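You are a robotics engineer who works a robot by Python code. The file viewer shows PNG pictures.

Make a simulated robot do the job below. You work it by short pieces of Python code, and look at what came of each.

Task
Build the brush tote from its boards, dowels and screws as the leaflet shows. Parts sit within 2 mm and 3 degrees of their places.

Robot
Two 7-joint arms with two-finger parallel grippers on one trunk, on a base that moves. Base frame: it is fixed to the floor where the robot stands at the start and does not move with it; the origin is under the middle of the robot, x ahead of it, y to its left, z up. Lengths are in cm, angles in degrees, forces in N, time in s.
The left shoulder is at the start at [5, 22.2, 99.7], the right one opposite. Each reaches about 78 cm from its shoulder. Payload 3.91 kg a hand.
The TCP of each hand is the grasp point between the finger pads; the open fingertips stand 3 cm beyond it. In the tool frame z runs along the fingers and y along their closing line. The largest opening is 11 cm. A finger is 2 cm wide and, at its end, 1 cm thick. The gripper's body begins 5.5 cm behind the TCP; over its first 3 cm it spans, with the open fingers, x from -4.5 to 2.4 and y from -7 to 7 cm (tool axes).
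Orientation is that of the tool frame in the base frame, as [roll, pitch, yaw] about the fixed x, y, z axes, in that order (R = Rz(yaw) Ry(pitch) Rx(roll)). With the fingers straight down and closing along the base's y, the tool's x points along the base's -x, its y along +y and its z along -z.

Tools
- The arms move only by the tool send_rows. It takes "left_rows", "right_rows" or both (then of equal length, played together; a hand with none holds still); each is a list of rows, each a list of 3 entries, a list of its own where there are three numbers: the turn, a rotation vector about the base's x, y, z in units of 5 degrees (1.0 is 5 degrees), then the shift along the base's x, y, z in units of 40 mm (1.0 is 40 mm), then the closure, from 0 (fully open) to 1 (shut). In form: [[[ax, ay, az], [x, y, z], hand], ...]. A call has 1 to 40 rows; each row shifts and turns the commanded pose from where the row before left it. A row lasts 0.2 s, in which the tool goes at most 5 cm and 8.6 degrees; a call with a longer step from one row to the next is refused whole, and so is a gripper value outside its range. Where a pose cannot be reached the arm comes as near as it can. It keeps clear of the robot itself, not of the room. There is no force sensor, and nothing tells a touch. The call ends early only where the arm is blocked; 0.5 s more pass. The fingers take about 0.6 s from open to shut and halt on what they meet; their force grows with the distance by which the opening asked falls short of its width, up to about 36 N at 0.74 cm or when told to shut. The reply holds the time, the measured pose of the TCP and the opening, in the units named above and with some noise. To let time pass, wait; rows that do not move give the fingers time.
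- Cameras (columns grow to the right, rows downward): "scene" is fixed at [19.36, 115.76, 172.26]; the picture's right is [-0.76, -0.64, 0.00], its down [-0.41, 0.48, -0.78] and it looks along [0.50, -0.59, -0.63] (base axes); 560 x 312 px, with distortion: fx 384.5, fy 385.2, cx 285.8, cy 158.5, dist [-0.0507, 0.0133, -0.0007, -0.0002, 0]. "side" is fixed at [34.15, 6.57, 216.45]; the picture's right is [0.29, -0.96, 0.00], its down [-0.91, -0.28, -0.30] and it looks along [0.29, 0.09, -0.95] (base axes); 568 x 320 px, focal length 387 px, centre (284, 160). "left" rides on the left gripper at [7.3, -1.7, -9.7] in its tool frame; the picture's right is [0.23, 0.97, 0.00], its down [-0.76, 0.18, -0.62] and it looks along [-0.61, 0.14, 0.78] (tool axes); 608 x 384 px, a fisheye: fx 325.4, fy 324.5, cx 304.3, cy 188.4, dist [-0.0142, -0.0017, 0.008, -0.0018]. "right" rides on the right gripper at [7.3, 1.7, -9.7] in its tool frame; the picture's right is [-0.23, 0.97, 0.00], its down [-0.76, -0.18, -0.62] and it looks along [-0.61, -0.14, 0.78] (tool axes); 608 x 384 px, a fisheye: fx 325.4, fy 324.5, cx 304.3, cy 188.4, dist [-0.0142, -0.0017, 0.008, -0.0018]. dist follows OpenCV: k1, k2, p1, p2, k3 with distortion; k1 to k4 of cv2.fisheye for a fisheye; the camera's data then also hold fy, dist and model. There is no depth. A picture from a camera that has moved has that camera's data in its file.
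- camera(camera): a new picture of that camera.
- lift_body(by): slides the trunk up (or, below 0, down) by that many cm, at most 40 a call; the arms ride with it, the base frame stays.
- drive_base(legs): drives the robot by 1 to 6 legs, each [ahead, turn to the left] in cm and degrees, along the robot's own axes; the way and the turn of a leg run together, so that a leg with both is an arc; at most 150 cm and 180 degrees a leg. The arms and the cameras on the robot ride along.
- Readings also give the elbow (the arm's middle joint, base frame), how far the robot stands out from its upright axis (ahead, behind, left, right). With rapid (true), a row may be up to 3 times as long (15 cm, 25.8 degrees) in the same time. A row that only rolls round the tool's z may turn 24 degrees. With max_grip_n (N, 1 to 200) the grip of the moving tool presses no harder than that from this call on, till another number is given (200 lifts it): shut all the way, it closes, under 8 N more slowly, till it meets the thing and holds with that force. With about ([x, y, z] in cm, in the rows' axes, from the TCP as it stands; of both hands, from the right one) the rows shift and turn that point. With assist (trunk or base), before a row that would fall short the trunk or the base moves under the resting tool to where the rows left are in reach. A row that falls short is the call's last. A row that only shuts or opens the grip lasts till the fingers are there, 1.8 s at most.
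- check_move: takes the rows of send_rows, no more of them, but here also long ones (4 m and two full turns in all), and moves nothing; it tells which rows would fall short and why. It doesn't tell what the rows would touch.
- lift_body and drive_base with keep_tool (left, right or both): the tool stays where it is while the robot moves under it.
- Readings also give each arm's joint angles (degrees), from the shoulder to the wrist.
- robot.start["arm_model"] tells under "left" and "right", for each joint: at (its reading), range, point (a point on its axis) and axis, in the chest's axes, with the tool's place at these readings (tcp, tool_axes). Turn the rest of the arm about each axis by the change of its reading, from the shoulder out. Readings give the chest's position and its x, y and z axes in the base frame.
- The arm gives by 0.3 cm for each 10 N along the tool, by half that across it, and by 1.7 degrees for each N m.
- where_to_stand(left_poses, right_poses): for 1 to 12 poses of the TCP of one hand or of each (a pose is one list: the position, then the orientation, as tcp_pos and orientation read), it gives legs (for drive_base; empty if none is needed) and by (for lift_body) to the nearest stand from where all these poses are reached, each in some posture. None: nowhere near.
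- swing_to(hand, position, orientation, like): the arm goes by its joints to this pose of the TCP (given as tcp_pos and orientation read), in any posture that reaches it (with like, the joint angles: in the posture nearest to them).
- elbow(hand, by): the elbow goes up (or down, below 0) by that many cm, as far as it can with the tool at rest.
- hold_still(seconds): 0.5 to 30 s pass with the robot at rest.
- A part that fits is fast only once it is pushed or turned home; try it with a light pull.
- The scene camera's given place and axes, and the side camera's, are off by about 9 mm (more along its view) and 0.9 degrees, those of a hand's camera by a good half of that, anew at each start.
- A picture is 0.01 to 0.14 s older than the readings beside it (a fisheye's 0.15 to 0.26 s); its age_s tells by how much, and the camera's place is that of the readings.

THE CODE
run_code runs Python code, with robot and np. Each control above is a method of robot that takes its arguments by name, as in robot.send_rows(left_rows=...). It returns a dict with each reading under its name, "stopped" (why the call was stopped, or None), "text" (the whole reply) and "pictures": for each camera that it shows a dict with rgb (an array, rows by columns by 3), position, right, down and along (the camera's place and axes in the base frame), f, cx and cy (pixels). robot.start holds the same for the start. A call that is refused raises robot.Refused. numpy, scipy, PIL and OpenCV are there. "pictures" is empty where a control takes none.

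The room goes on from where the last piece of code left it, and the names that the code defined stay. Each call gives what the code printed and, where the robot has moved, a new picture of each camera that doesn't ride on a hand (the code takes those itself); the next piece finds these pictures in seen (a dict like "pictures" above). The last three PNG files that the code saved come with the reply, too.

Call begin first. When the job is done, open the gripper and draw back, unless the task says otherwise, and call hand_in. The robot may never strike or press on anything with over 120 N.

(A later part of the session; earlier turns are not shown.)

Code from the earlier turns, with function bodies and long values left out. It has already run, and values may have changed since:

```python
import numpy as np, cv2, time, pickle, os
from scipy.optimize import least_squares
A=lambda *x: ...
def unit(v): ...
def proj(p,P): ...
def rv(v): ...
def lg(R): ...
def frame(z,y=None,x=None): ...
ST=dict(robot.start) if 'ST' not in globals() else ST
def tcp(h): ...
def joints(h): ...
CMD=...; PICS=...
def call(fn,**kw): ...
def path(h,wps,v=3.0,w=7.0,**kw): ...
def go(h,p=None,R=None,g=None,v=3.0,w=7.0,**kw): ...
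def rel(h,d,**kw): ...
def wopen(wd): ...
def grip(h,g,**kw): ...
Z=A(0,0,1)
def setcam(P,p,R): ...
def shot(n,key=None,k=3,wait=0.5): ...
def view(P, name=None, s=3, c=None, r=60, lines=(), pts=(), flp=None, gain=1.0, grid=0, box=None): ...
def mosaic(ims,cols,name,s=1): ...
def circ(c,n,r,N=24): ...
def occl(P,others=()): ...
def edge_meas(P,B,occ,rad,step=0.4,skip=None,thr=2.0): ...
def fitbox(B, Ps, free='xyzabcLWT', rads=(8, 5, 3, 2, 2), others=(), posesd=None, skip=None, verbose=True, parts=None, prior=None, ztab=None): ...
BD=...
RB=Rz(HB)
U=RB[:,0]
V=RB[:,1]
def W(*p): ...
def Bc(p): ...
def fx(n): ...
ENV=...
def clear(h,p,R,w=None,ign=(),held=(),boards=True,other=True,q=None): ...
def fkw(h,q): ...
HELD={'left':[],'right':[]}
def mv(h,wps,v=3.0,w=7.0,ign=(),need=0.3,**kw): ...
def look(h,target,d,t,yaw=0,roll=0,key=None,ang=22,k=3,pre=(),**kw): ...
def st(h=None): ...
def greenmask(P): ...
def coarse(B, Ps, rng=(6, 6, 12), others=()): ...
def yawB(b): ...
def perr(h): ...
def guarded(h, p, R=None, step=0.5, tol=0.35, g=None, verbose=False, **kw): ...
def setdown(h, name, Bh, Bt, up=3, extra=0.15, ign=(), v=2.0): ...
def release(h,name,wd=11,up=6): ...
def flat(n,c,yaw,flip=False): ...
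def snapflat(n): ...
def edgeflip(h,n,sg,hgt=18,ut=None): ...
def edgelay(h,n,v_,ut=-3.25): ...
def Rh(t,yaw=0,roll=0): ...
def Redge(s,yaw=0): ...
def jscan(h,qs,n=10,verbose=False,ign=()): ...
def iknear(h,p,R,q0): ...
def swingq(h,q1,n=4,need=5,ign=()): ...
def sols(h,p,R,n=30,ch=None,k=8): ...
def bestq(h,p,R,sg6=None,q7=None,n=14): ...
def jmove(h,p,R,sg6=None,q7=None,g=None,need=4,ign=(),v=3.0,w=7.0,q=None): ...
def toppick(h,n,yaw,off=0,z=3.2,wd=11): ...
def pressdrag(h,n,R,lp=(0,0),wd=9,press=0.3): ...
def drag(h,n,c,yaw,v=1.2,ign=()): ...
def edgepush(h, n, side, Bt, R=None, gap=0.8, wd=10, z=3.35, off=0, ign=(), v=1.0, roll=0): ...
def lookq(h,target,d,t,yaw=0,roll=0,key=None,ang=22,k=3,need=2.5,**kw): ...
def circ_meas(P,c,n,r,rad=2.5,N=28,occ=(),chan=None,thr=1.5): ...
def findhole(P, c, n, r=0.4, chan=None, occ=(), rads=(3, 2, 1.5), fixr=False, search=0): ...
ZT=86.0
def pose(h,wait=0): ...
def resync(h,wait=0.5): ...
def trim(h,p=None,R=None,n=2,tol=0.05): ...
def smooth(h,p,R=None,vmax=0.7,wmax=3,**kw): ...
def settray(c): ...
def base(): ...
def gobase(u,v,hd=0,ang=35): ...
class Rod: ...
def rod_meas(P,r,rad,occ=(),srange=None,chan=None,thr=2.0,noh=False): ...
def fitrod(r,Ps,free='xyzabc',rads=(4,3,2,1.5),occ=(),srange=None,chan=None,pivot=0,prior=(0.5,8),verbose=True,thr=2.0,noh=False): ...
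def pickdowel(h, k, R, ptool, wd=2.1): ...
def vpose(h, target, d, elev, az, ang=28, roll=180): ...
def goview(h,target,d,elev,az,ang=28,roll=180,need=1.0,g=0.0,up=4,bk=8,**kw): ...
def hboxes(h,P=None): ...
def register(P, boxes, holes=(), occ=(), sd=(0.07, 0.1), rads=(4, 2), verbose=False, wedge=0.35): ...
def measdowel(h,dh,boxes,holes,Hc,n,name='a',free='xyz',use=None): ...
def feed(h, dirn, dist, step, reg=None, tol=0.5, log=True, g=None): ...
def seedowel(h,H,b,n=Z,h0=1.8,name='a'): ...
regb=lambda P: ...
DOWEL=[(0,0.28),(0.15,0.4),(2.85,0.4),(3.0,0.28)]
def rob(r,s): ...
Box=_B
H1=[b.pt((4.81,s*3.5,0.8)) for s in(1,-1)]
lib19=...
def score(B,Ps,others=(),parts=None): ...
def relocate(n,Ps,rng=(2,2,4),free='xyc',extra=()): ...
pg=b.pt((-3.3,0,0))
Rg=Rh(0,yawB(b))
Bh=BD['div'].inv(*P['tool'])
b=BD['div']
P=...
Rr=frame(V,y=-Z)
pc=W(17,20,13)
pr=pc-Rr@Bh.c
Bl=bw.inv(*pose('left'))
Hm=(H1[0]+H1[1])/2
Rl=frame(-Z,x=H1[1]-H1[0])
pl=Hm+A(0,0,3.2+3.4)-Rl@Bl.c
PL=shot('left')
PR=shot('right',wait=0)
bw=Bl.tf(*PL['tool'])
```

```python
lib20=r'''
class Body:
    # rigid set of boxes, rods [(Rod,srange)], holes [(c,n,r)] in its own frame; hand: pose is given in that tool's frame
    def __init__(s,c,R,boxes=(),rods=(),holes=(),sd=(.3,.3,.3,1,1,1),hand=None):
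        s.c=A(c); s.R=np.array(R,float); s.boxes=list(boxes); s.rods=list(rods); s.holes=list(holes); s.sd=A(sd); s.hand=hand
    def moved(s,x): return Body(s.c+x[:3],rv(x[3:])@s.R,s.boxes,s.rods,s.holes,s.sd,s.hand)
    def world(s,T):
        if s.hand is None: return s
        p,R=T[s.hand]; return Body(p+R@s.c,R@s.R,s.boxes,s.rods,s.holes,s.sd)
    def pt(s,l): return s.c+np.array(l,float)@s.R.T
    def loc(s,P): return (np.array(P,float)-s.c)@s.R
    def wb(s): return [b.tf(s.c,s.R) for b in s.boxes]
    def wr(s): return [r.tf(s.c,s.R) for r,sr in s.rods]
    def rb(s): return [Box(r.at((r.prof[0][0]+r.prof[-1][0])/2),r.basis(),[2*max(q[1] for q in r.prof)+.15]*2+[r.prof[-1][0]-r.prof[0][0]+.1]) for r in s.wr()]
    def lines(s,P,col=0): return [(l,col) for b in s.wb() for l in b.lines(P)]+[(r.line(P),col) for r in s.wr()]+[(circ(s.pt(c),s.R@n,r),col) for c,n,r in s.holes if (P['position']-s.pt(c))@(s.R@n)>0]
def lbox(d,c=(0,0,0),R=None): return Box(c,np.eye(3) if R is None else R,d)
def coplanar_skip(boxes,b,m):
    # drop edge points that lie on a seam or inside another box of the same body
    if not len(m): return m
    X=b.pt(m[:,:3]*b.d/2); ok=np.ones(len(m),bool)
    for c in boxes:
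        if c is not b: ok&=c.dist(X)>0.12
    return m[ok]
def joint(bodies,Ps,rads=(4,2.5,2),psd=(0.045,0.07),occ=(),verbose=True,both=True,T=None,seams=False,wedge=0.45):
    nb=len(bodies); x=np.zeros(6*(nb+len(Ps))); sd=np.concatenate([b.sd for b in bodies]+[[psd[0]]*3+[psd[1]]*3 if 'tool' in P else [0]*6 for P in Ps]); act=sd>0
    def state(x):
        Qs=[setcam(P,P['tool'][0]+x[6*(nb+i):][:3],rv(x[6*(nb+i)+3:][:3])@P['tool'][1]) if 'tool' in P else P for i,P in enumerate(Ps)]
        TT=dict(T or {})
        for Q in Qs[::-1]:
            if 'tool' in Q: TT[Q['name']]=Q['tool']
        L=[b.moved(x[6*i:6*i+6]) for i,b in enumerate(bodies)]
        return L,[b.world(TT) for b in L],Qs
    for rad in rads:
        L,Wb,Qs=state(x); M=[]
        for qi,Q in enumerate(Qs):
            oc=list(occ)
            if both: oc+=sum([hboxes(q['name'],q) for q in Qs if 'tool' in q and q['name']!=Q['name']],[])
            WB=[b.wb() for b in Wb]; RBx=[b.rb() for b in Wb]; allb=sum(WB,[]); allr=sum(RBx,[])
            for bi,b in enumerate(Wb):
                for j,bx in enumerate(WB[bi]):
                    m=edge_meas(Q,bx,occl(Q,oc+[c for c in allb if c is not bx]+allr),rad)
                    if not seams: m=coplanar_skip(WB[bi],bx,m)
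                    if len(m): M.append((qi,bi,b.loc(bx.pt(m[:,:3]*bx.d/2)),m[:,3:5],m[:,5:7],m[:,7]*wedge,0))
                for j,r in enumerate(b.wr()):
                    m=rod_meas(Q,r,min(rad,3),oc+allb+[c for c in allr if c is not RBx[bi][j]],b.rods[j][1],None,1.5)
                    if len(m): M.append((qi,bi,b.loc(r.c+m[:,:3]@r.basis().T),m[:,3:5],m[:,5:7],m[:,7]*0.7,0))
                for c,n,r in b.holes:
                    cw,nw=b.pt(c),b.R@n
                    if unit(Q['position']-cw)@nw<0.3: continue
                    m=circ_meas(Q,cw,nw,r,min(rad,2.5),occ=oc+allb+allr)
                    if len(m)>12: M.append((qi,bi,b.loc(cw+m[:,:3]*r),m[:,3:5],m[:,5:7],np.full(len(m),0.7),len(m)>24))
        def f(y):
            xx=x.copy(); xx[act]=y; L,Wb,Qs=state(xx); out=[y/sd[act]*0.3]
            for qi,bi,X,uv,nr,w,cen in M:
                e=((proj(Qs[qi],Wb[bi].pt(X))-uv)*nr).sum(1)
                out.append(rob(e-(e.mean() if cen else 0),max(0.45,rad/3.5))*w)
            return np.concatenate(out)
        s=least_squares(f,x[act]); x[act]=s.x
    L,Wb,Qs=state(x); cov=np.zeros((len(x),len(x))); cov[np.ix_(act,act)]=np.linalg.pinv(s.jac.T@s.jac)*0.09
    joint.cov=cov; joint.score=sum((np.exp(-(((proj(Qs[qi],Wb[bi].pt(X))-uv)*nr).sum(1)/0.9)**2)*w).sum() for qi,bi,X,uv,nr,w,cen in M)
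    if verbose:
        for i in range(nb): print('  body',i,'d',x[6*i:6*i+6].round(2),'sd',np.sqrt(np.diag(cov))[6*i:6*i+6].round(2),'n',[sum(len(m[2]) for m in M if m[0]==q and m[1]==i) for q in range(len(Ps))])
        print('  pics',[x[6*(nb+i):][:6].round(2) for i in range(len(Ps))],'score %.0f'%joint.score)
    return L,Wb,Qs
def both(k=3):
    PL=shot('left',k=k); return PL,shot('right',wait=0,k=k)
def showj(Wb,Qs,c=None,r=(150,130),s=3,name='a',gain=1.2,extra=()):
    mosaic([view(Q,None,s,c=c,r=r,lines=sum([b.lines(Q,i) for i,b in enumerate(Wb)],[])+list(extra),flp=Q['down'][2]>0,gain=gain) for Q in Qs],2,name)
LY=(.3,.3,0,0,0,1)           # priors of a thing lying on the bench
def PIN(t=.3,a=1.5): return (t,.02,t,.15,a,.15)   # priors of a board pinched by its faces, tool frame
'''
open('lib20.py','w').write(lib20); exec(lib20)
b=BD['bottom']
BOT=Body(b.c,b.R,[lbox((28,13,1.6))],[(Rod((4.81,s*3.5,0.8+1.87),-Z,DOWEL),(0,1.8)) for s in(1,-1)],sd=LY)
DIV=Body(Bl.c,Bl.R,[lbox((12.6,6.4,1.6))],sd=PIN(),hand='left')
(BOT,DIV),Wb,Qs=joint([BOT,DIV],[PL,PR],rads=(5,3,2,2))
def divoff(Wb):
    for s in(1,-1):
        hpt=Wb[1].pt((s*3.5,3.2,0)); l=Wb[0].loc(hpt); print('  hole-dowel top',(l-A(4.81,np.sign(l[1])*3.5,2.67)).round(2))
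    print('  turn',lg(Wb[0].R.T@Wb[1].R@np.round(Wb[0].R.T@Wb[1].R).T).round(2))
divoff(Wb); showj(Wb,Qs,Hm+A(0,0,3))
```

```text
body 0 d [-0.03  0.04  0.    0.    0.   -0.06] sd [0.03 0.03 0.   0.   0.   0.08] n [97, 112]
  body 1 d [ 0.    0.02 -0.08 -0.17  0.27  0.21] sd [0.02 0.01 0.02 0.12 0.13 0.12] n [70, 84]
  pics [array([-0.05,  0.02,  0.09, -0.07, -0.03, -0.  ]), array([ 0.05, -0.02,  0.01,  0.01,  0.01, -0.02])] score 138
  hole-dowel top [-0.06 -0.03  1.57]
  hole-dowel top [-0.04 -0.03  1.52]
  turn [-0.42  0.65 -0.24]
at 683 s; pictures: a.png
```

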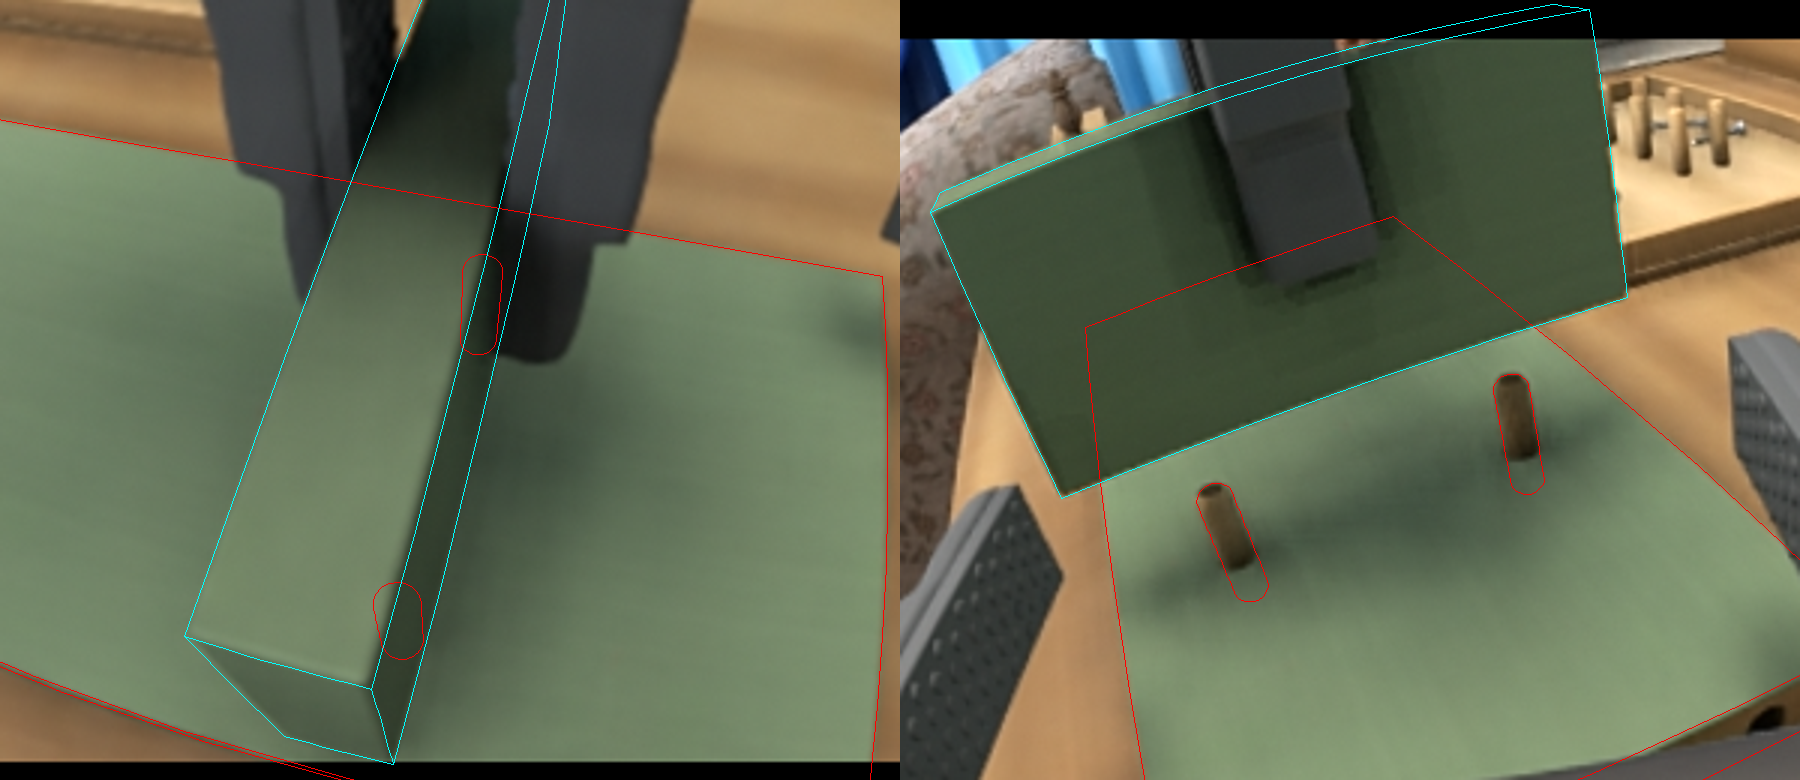

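```python
lib21=r'''
def correct(h,cur,ct,Rt,v=0.6):
    dR=Rt@cur.R.T; p,R=CMD[h]; go(h,ct+dR@(p-cur.c),dR@R,v=v,w=2)
def relpose(a,b):
    M=a.R.T@b.R; return a.loc(b.c),lg(M@np.round(M).T)
'''
open('lib21.py','w').write(lib21); exec(lib21)
def divtarget(B,gap,cur): return B.pt((4.81,0,0.8+3.2+gap)),B.R@np.round(B.R.T@cur.R)
correct('left',Wb[1],*divtarget(Wb[0],2.3,Wb[1]))
DIV.sd=A(PIN(.05,.3))
(BOT,DIV),Wb,Qs=joint([BOT,DIV],both(),rads=(3,2)); divoff(Wb)
correct('left',Wb[1],*divtarget(Wb[0],2.0,Wb[1]))
c0=CMD['left'][0].copy()
for i in range(8):
    rel('left',(0,0,-0.2),v=0.5); DIV.sd=A(PIN(.15,.5))
    (BOT,DIV),Wb,Qs=joint([BOT,DIV],both(2),rads=(3,2),verbose=False); l,a=relpose(*Wb); gap=l[2]-4.0; lag=Qs[0]['tool'][0][2]-CMD['left'][0][2]
    if i==0: lag0=lag
    print('cmd gap %.2f true %.2f'%(2.0-(c0-CMD['left'][0])[2],gap),'off',(l[:2]-[4.81,0]).round(2),a.round(1),'in hand z %.2f'%DIV.c[2],'lag %.2f'%(lag-lag0))
    if lag-lag0>0.5: break
showj(Wb,Qs,Hm+A(0,0,3))
```

```text
body 0 d [ 0.05 -0.07  0.    0.    0.   -0.  ] sd [0.03 0.04 0.   0.   0.   0.08] n [98, 88]
  body 1 d [-0.01  0.02  0.01 -0.13  0.09  0.18] sd [0.01 0.01 0.02 0.12 0.1  0.11] n [75, 108]
  pics [array([ 0.  ,  0.08,  0.02, -0.07, -0.01,  0.01]), array([-0.01, -0.07,  0.02,  0.01,  0.01, -0.01])] score 134
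  hole-dowel top [-0.1   0.02  0.43]
  hole-dowel top [-0.05  0.02  0.46]
  turn [ 0.25  0.07 -0.42]
cmd gap 1.80 true 1.79 off [-0.06  0.02] [-0.1 -0.2 -0.1] in hand z 2.68 lag 0.00
cmd gap 1.60 true 1.61 off [-0.08 -0.  ] [-0.  -0.1 -0.3] in hand z 2.69 lag 0.03
cmd gap 1.40 true 1.58 off [-0.07 -0.01] [ 0.2  0.1 -0.4] in hand z 2.69 lag 0.20
cmd gap 1.20 true 1.52 off [-0.07 -0.01] [ 0.2  0.1 -0.4] in hand z 2.69 lag 0.34
cmd gap 1.00 true 1.48 off [-0.07 -0.01] [ 0.2  0.2 -0.4] in hand z 2.69 lag 0.49
cmd gap 0.80 true 1.40 off [-0.05 -0.01] [ 0.2  0.3 -0.3] in hand z 2.68 lag 0.61
at 690 s; pictures: scene, side, a.png
```

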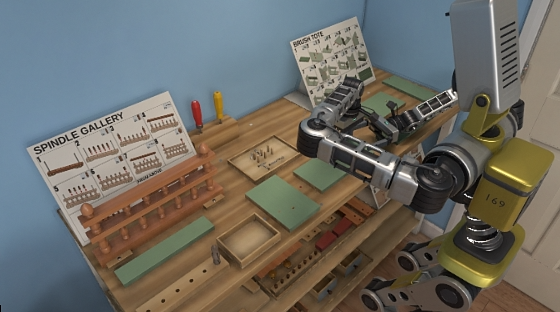

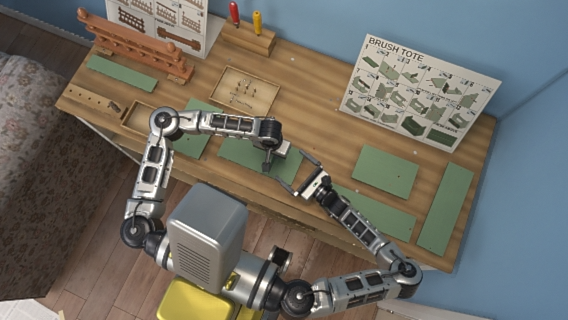

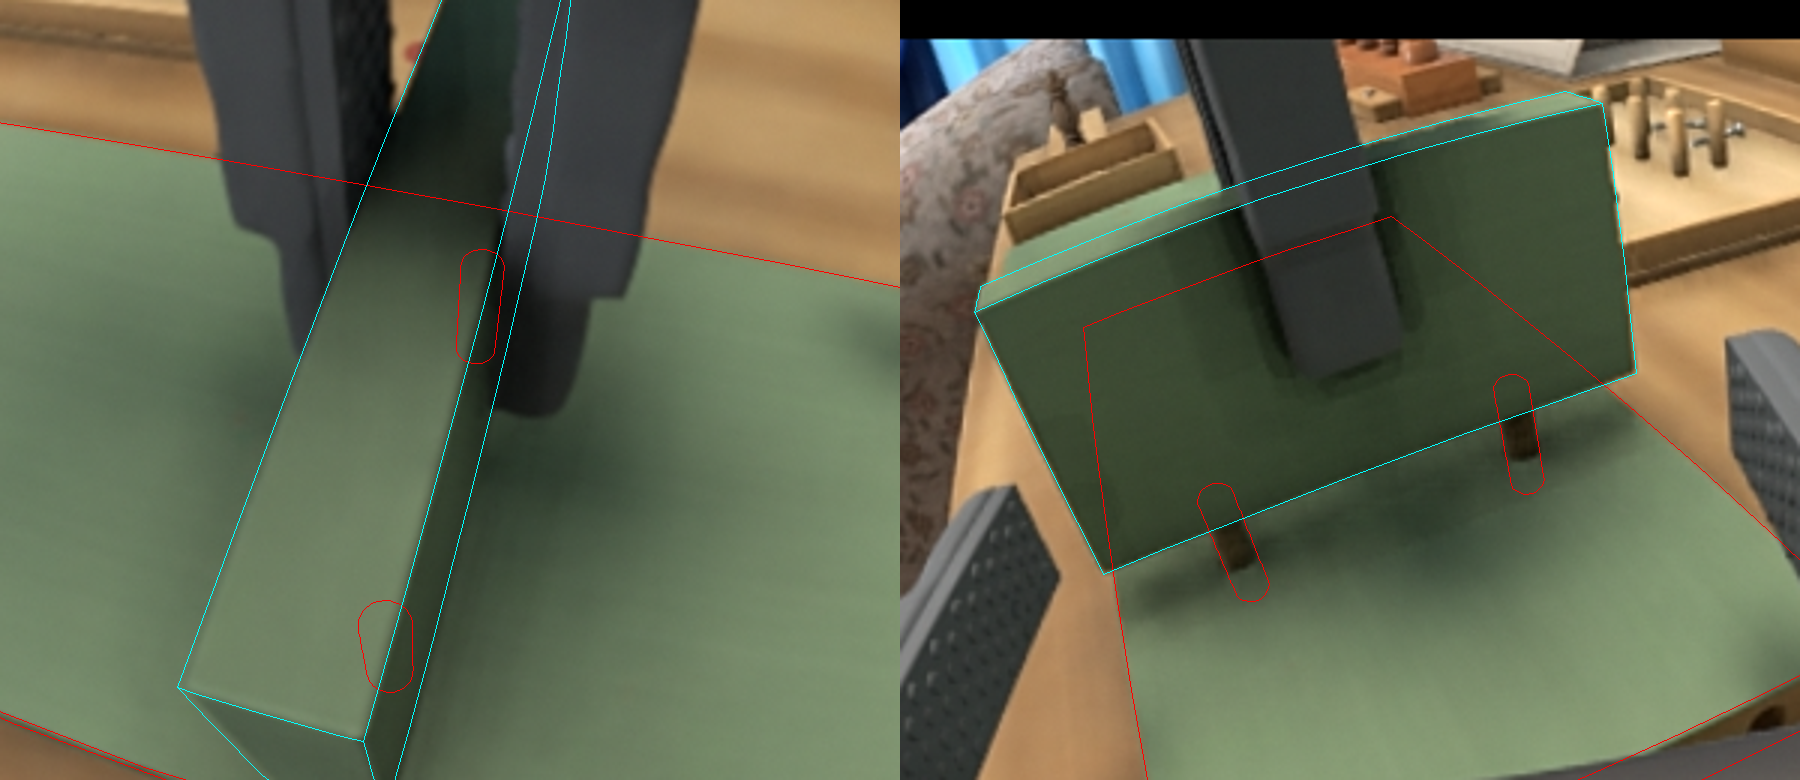

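```python
for i in range(6):
    rel('left',(0,0,-0.25),v=0.5); DIV.sd=A(PIN(.2,.5))
    (BOT,DIV),Wb,Qs=joint([BOT,DIV],both(2),rads=(3,2),verbose=False); l,a=relpose(*Wb); gap=l[2]-4.0; lag=Qs[0]['tool'][0][2]-CMD['left'][0][2]
    print('cmd gap %.2f true %.2f'%(2.0-(c0-CMD['left'][0])[2],gap),'off',(l[:2]-[4.81,0]).round(2),a.round(1),'in hand z %.2f'%DIV.c[2],'lag %.2f'%(lag-lag0))
    if lag-lag0>1.5 or DIV.c[2]<2.3: break
showj(Wb,Qs,Hm+A(0,0,3))
```

```text
cmd gap 0.55 true 1.33 off [-0.05 -0.02] [ 0.2  0.2 -0.4] in hand z 2.67 lag 0.78
cmd gap 0.30 true 1.27 off [-0.02 -0.02] [ 0.2  0.4 -0.3] in hand z 2.64 lag 0.94
cmd gap 0.05 true 1.21 off [-0.03 -0.01] [ 0.2  0.3 -0.4] in hand z 2.65 lag 1.14
cmd gap -0.20 true 1.11 off [-0.03  0.  ] [ 0.1  0.3 -0.4] in hand z 2.68 lag 1.32
cmd gap -0.45 true 1.05 off [-0.02  0.  ] [ 0.1  0.3 -0.4] in hand z 2.67 lag 1.50
cmd gap -0.70 true 0.98 off [-0.02  0.  ] [ 0.   0.3 -0.3] in hand z 2.65 lag 1.66
at 696 s; pictures: scene, side, a.png
```

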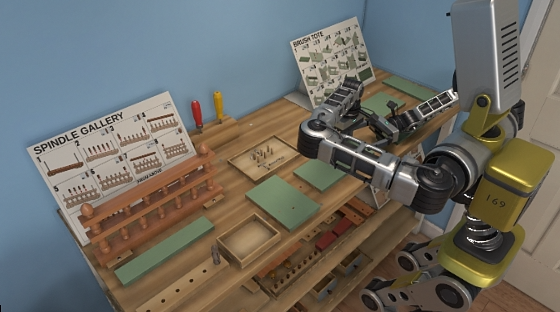

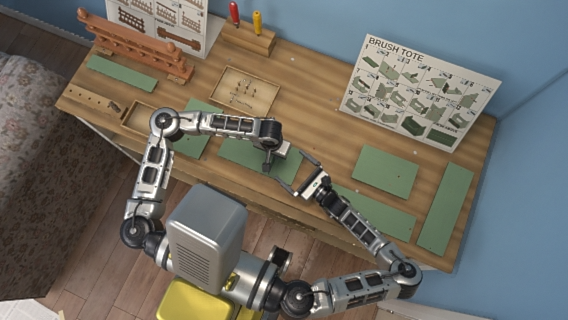

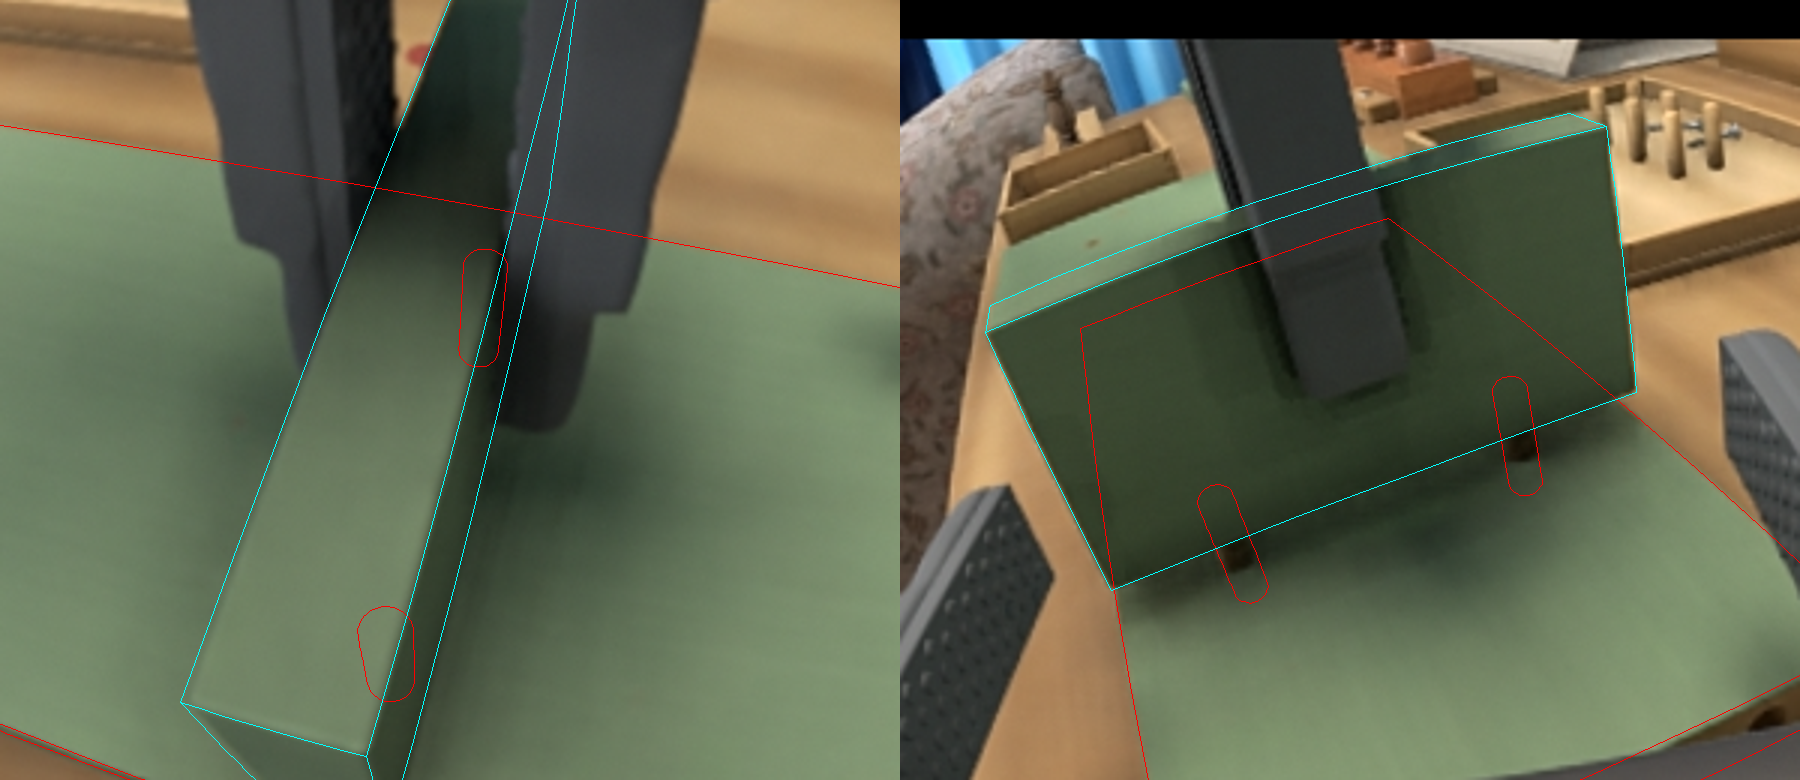

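```python
print(ST['chest position'])
for i in range(4):
    rel('left',(0,0,-0.25),v=0.5); DIV.sd=A(PIN(.2,.5))
    (BOT,DIV),Wb,Qs=joint([BOT,DIV],both(2),rads=(3,2),verbose=False); l,a=relpose(*Wb); gap=l[2]-4.0; lag=Qs[0]['tool'][0][2]-CMD['left'][0][2]
    print('cmd gap %.2f true %.2f'%(2.0-(c0-CMD['left'][0])[2],gap),'off',(l[:2]-[4.81,0]).round(2),a.round(1),'in hand z %.2f'%DIV.c[2],'lag %.2f'%(lag-lag0),ST['chest position'],joints('left'))
    if lag-lag0>2.2 or DIV.c[2]<2.3: break
print(fkw('left',joints('left'))[0]-tcp('left')[0])
```

```text
[26.8, 25.25, 111.4]
cmd gap -0.95 true 0.91 off [-0.03 -0.  ] [ 0.1  0.2 -0.4] in hand z 2.67 lag 1.86 [26.8, 25.23, 111.4] [ 95.   17.3 -92.5  92.   94.5 -88.4  74.7]
cmd gap -1.20 true 0.84 off [-0.03 -0.  ] [ 0.1  0.2 -0.4] in hand z 2.68 lag 2.04 [26.77, 25.24, 111.4] [ 94.8  17.3 -92.5  92.   94.4 -88.4  74.7]
cmd gap -1.45 true 0.78 off [-0.02  0.  ] [ 0.1  0.2 -0.3] in hand z 2.66 lag 2.21 [26.75, 25.25, 111.4] [ 94.7  17.3 -92.6  92.1  94.2 -88.3  74.8]
[-0.18  0.11  0.03]
at 699 s; pictures: scene, side
```

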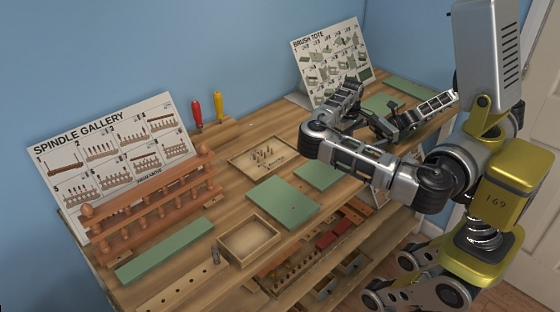

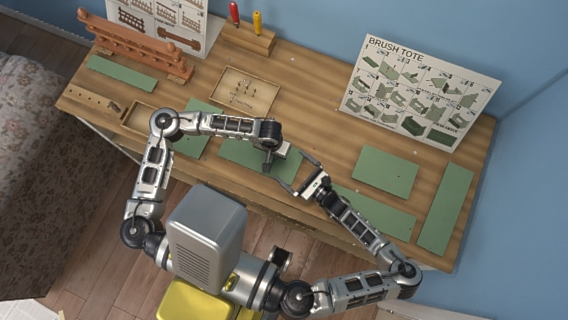

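```python
rel('left',(0,0,2.2),v=0.7); grip('left',wopen(3.2)); HELD['left']=[]
Wd=Wb[1]; DIVW=Body(Wd.c,Wd.R,Wd.boxes,sd=(.15,.15,.3,1,1,.3)); BD['div']=Wd.wb()[0]
rel('left',(0,0,5),v=1.2); grip('left',1.0); resync('left')
def divstate(verbose=False,k=2):
    global BOT,DIVW,Wb,Qs
    (BOT,DIVW),Wb,Qs=joint([BOT,DIVW],both(k),rads=(3,2),verbose=verbose); l,a=relpose(*Wb)
    g={int(np.sign(BOT.loc(DIVW.pt((s*3.5,3.2,0)))[1])):BOT.loc(DIVW.pt((s*3.5,3.2,0)))[2]-0.8 for s in(1,-1)}
    return g[1],g[-1],l,a
print(divstate())
def pressdiv(y,maxlag,step=0.3,stop=None):
    g1,g2,l,a=divstate(); top=BOT.pt((4.81,y,0.8+6.4+(g1+g2)/2+(g1-g2)/7*y))
    mv('left',[(np.r_[CMD['left'][0][:2],top[2]+4.0],None),(top+A(0,0,4.0),None),(top+A(0,0,3.3),None,None,0.7)],ign=('div',)); trim('left',n=1)
    g1,g2,l,a=divstate(); lag0=Qs[0]['tool'][0][2]-CMD['left'][0][2]; n=0
    while True:
        rel('left',(0,0,-step),v=0.5); n+=1; g1,g2,l,a=divstate(); lag=Qs[0]['tool'][0][2]-CMD['left'][0][2]-lag0
        print('  lag %.2f gaps far %.2f near %.2f'%(lag,g1,g2),(l[:2]-[4.81,0]).round(2),a.round(1),Bc(BOT.c).round(2))
        if lag>maxlag-step*0.8 or n>16 or (stop and stop(g1,g2)): break
    rel('left',(0,0,max(lag,0)+0.8),v=0.8)
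pressdiv(4.0,2.1,stop=lambda a,b:a<b-0.35)
print(divstate()); showj(Wb,Qs,Hm+A(0,0,3))
```

```text
(np.float64(0.769242043831337), np.float64(0.7608803743128281), array([4.77, 0.  , 4.77]), array([ 0.07,  0.17, -0.03]))
  lag -0.05 gaps far 0.78 near 0.77 [-0.05 -0.  ] [0.  0.5 0.1] [12.7  28.72  0.8 ]
  lag 0.24 gaps far 0.78 near 0.78 [-0.06  0.  ] [0.  0.5 0.1] [12.69 28.71  0.8 ]
  lag 0.54 gaps far 0.79 near 0.80 [-0.06  0.  ] [-0.   0.6  0.2] [12.67 28.73  0.8 ]
  lag 0.84 gaps far 0.78 near 0.79 [-0.05  0.01] [-0.1  0.4  0.1] [12.69 28.72  0.8 ]
  lag 1.12 gaps far 0.76 near 0.78 [-0.02  0.01] [-0.1  0.4  0.1] [12.67 28.74  0.8 ]
  lag 1.41 gaps far 0.75 near 0.77 [-0.03  0.02] [-0.2  0.4  0.1] [12.67 28.74  0.8 ]
  lag 1.70 gaps far 0.74 near 0.78 [-0.03  0.02] [-0.3  0.4  0.1] [12.65 28.72  0.8 ]
  lag 1.98 gaps far 0.74 near 0.78 [-0.03  0.01] [-0.3  0.4  0.1] [12.71 28.78  0.8 ]
(np.float64(0.7380467799057968), np.float64(0.7659251715250488), array([4.78, 0.02, 4.75]), array([-0.23, -0.02, -0.11]))
at 717 s; pictures: scene, side, a.png
```

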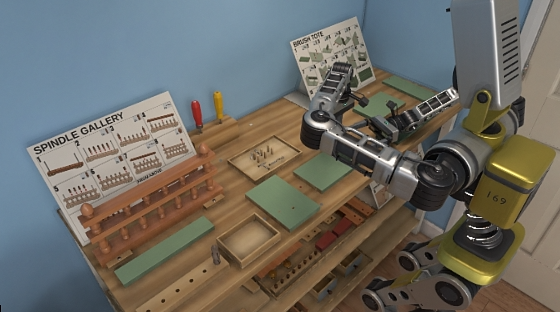

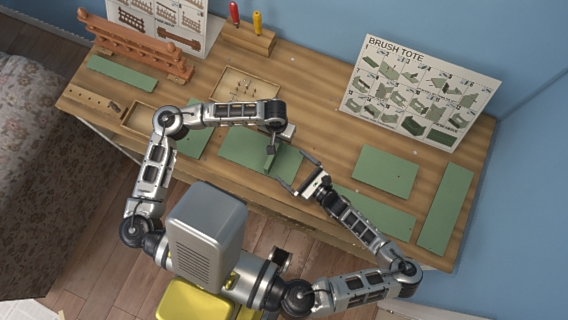

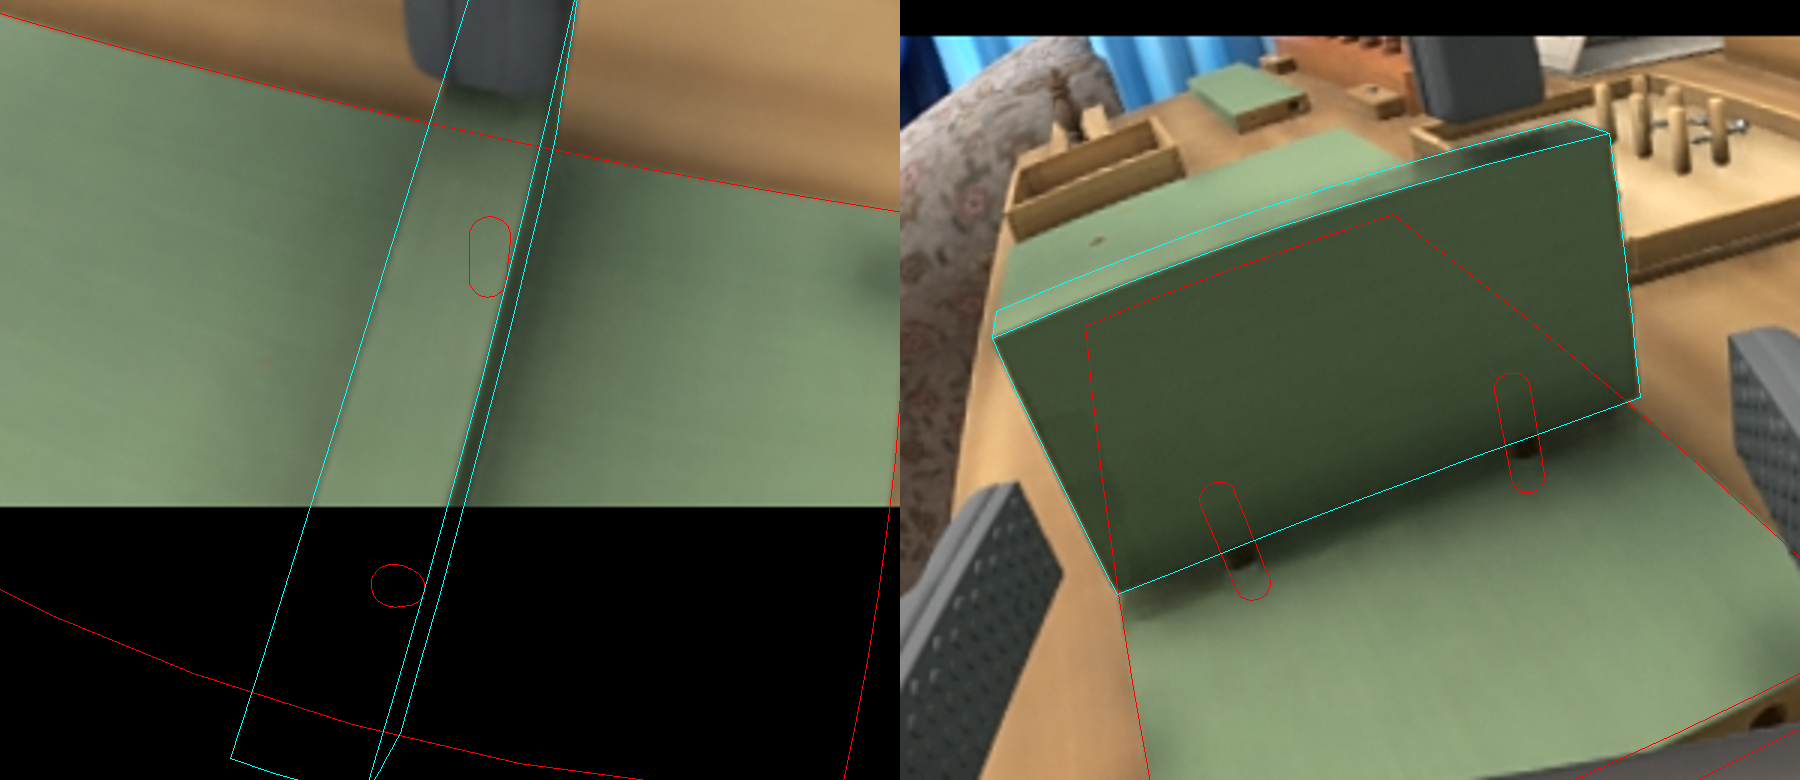

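```python
pressdiv(-4.5,2.1,step=0.4)
print(divstate())
pressdiv(4.5,2.1,step=0.4)
print(divstate())
```

```text
lag 0.11 gaps far 0.75 near 0.78 [-0.08  0.02] [-0.2  0.3  0.1] [12.73 28.69  0.8 ]
  lag 0.51 gaps far 0.76 near 0.78 [-0.1   0.02] [-0.2  0.3  0.3] [12.74 28.67  0.8 ]
  lag 0.87 gaps far 0.74 near 0.74 [-0.12  0.01] [0.  0.4 0.5] [12.7  28.68  0.8 ]
  lag 1.25 gaps far 0.73 near 0.72 [-0.11  0.01] [0.1 0.4 0.5] [12.73 28.69  0.8 ]
  lag 1.63 gaps far 0.73 near 0.69 [-0.08 -0.01] [0.3 0.3 0.2] [12.72 28.67  0.8 ]
  lag 2.01 gaps far 0.74 near 0.68 [-0.08 -0.01] [0.5 0.4 0.1] [12.71 28.65  0.8 ]
(np.float64(0.7473093349729067), np.float64(0.6885524110460832), array([ 4.73, -0.01,  4.72]), array([0.48, 0.38, 0.  ]))
  lag 0.09 gaps far 0.72 near 0.68 [-0.04 -0.02] [ 0.4  0.  -0.2] [12.67 28.73  0.8 ]
  lag 0.46 gaps far 0.72 near 0.69 [-0.05 -0.01] [ 0.2  0.2 -0.1] [12.71 28.76  0.8 ]
  lag 0.84 gaps far 0.71 near 0.70 [-0.05 -0.01] [ 0.1  0.3 -0.1] [12.71 28.77  0.8 ]
  lag 1.21 gaps far 0.70 near 0.70 [-0.03 -0.  ] [ 0.   0.4 -0. ] [12.73 28.76  0.8 ]
  lag 1.60 gaps far 0.69 near 0.70 [-0.03  0.  ] [-0.1  0.2 -0.1] [12.73 28.72  0.8 ]
  lag 1.98 gaps far 0.67 near 0.69 [-0.02  0.01] [-0.2  0.2 -0.1] [12.75 28.72  0.8 ]
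(np.float64(0.641963475607336), np.float64(0.6690779012686014), array([4.78, 0.02, 4.66]), array([-0.22,  0.14, -0.18]))
at 739 s; pictures: scene, side
```

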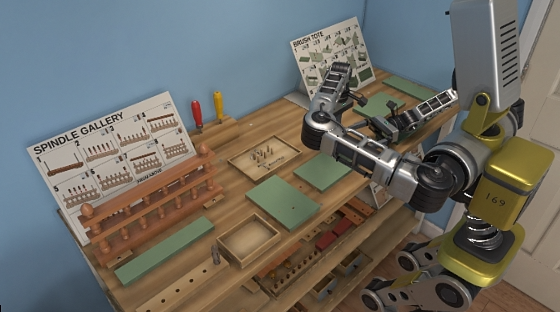

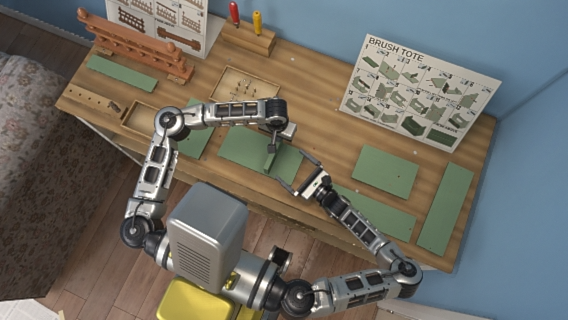

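```python
def punch(h,top,lag,n=Z,lift=1.0,hold=0.5):
    # press the shut fingertips on point top (normal n) with a commanded overtravel lag; returns true depth reached
    tip=CMD[h][1]@A(0,0,3.0); p=A(top)-tip
    path(h,[(p+n*lift,None,None,2.5),(p+n*0.1,None,None,0.8),(p-n*lag,None,None,0.45)]); call('hold_still',seconds=hold)
    d=(p-pose(h)[0])@n; path(h,[(p+n*lift,None,None,1.0)]); return d
resync('left')
for i in range(8):
    g1,g2,l,a=divstate(); y=-4.5 if i%2==0 else 4.5
    top=BOT.pt((4.81,y,0.8+6.4+(g1+g2)/2+(g1-g2)/7*y)); d=punch('left',top,2.7)
    print('gaps before %.2f %.2f'%(g1,g2),'pressed at',y,'sank %.2f'%d,Bc(BOT.c).round(2))
print(divstate()); showj(Wb,Qs,Hm+A(0,0,3))
```

```text
gaps before 0.64 0.66 pressed at -4.5 sank 0.16 [12.73 28.68  0.8 ]
gaps before 0.57 0.55 pressed at 4.5 sank 0.07 [12.73 28.67  0.8 ]
gaps before 0.47 0.51 pressed at -4.5 sank 0.09 [12.68 28.69  0.8 ]
gaps before 0.51 0.56 pressed at 4.5 sank 0.08 [12.73 28.69  0.8 ]
gaps before 0.38 0.40 pressed at -4.5 sank 0.04 [12.71 28.72  0.8 ]
gaps before 0.42 0.52 pressed at 4.5 sank 0.05 [12.74 28.67  0.8 ]
gaps before 0.31 0.34 pressed at -4.5 sank 0.06 [12.67 28.68  0.8 ]
gaps before 0.34 0.48 pressed at 4.5 sank 0.01 [12.7  28.66  0.8 ]
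(np.float64(0.24641841425883682), np.float64(0.27530329107532614), array([4.76, 0.01, 4.26]), array([-0.24,  0.25, -0.25]))
at 780 s; pictures: scene, side, a.png
```

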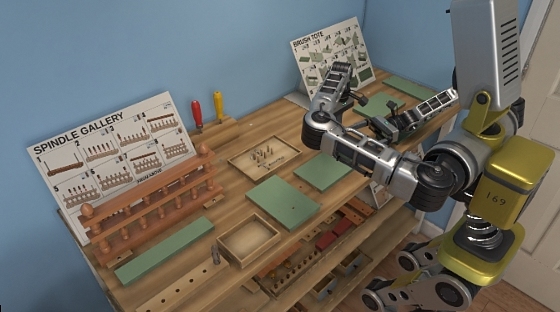

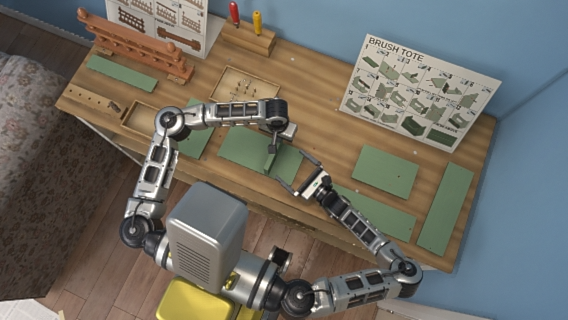

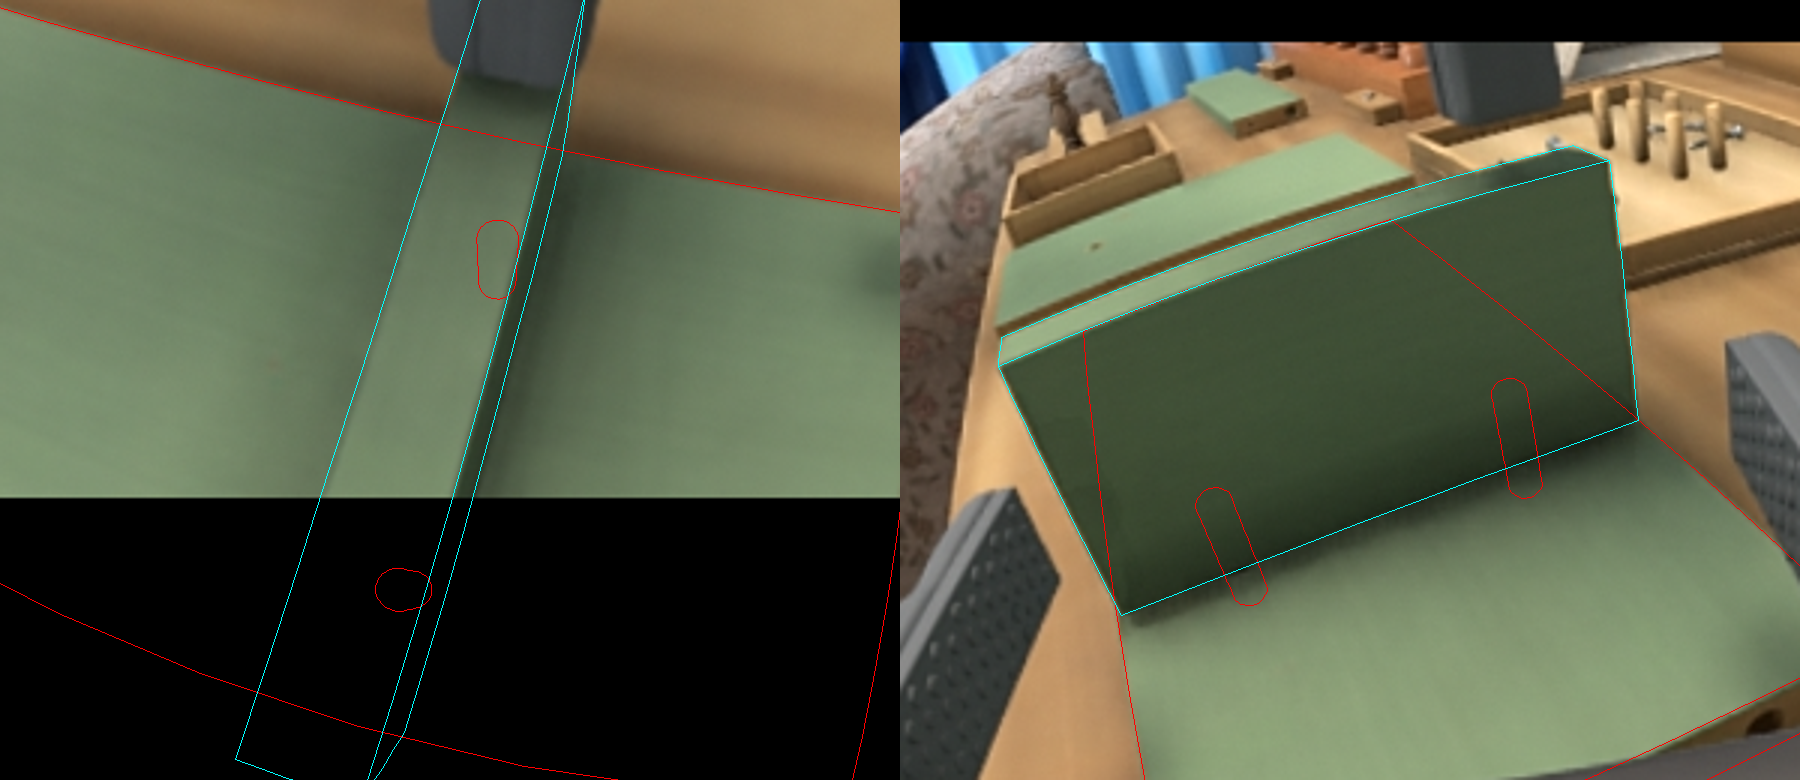

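```python
import os, time
import io
print(os.listdir('.')[:80])
S=fx('side'); C_=fx('scene')
view(S,'a',2.5); view(C_,'b',2.5)
st()
```

```text
['l1.png', 'now.json', 'lib13.py', '.link', 'lib9.py', 'lib3.py', 'cal.pkl', 'l2.png', '.new', 'lib12.py', 'lib18.py', 'a.png', 'lib4.py', '.mark', 'lib8.py', 'scene.png', 'lib11.py', 'lib21.py', '.shown', 'lib10.py', 'lib6.py', 'o1.png', 'l0.png', 'lib15.py', 'lib20.py', 'lib14.py', 'lib2.py', 'printed.txt', 'cl7.png', 'lib5.py', 'left.png', 'o2.png', 'lib7.py', 'pics', 'lib16.py', 'lib1.py', 'lib17.py', 'cr10.png', 'side.png', 'lib19.py', 'b.png', 'right.png']
left B [17.07 23.75 12.56] w 0.02 q [ 96.  13. -89.  78.  96. -94.  66.] el [ 4. 49. 29.] err [-0.13 -0.1   0.24] [ 0.1  0.1 -0. ]
right B [10.59 15.38  6.69] w 10.96 q [  74.   58. -108.  113. -138.  -24.   22.] el [-10. -24.  20.] err [0.14 0.19 0.26] [0.1 0.  0.1]
at 780 s; pictures: a.png, b.png
```

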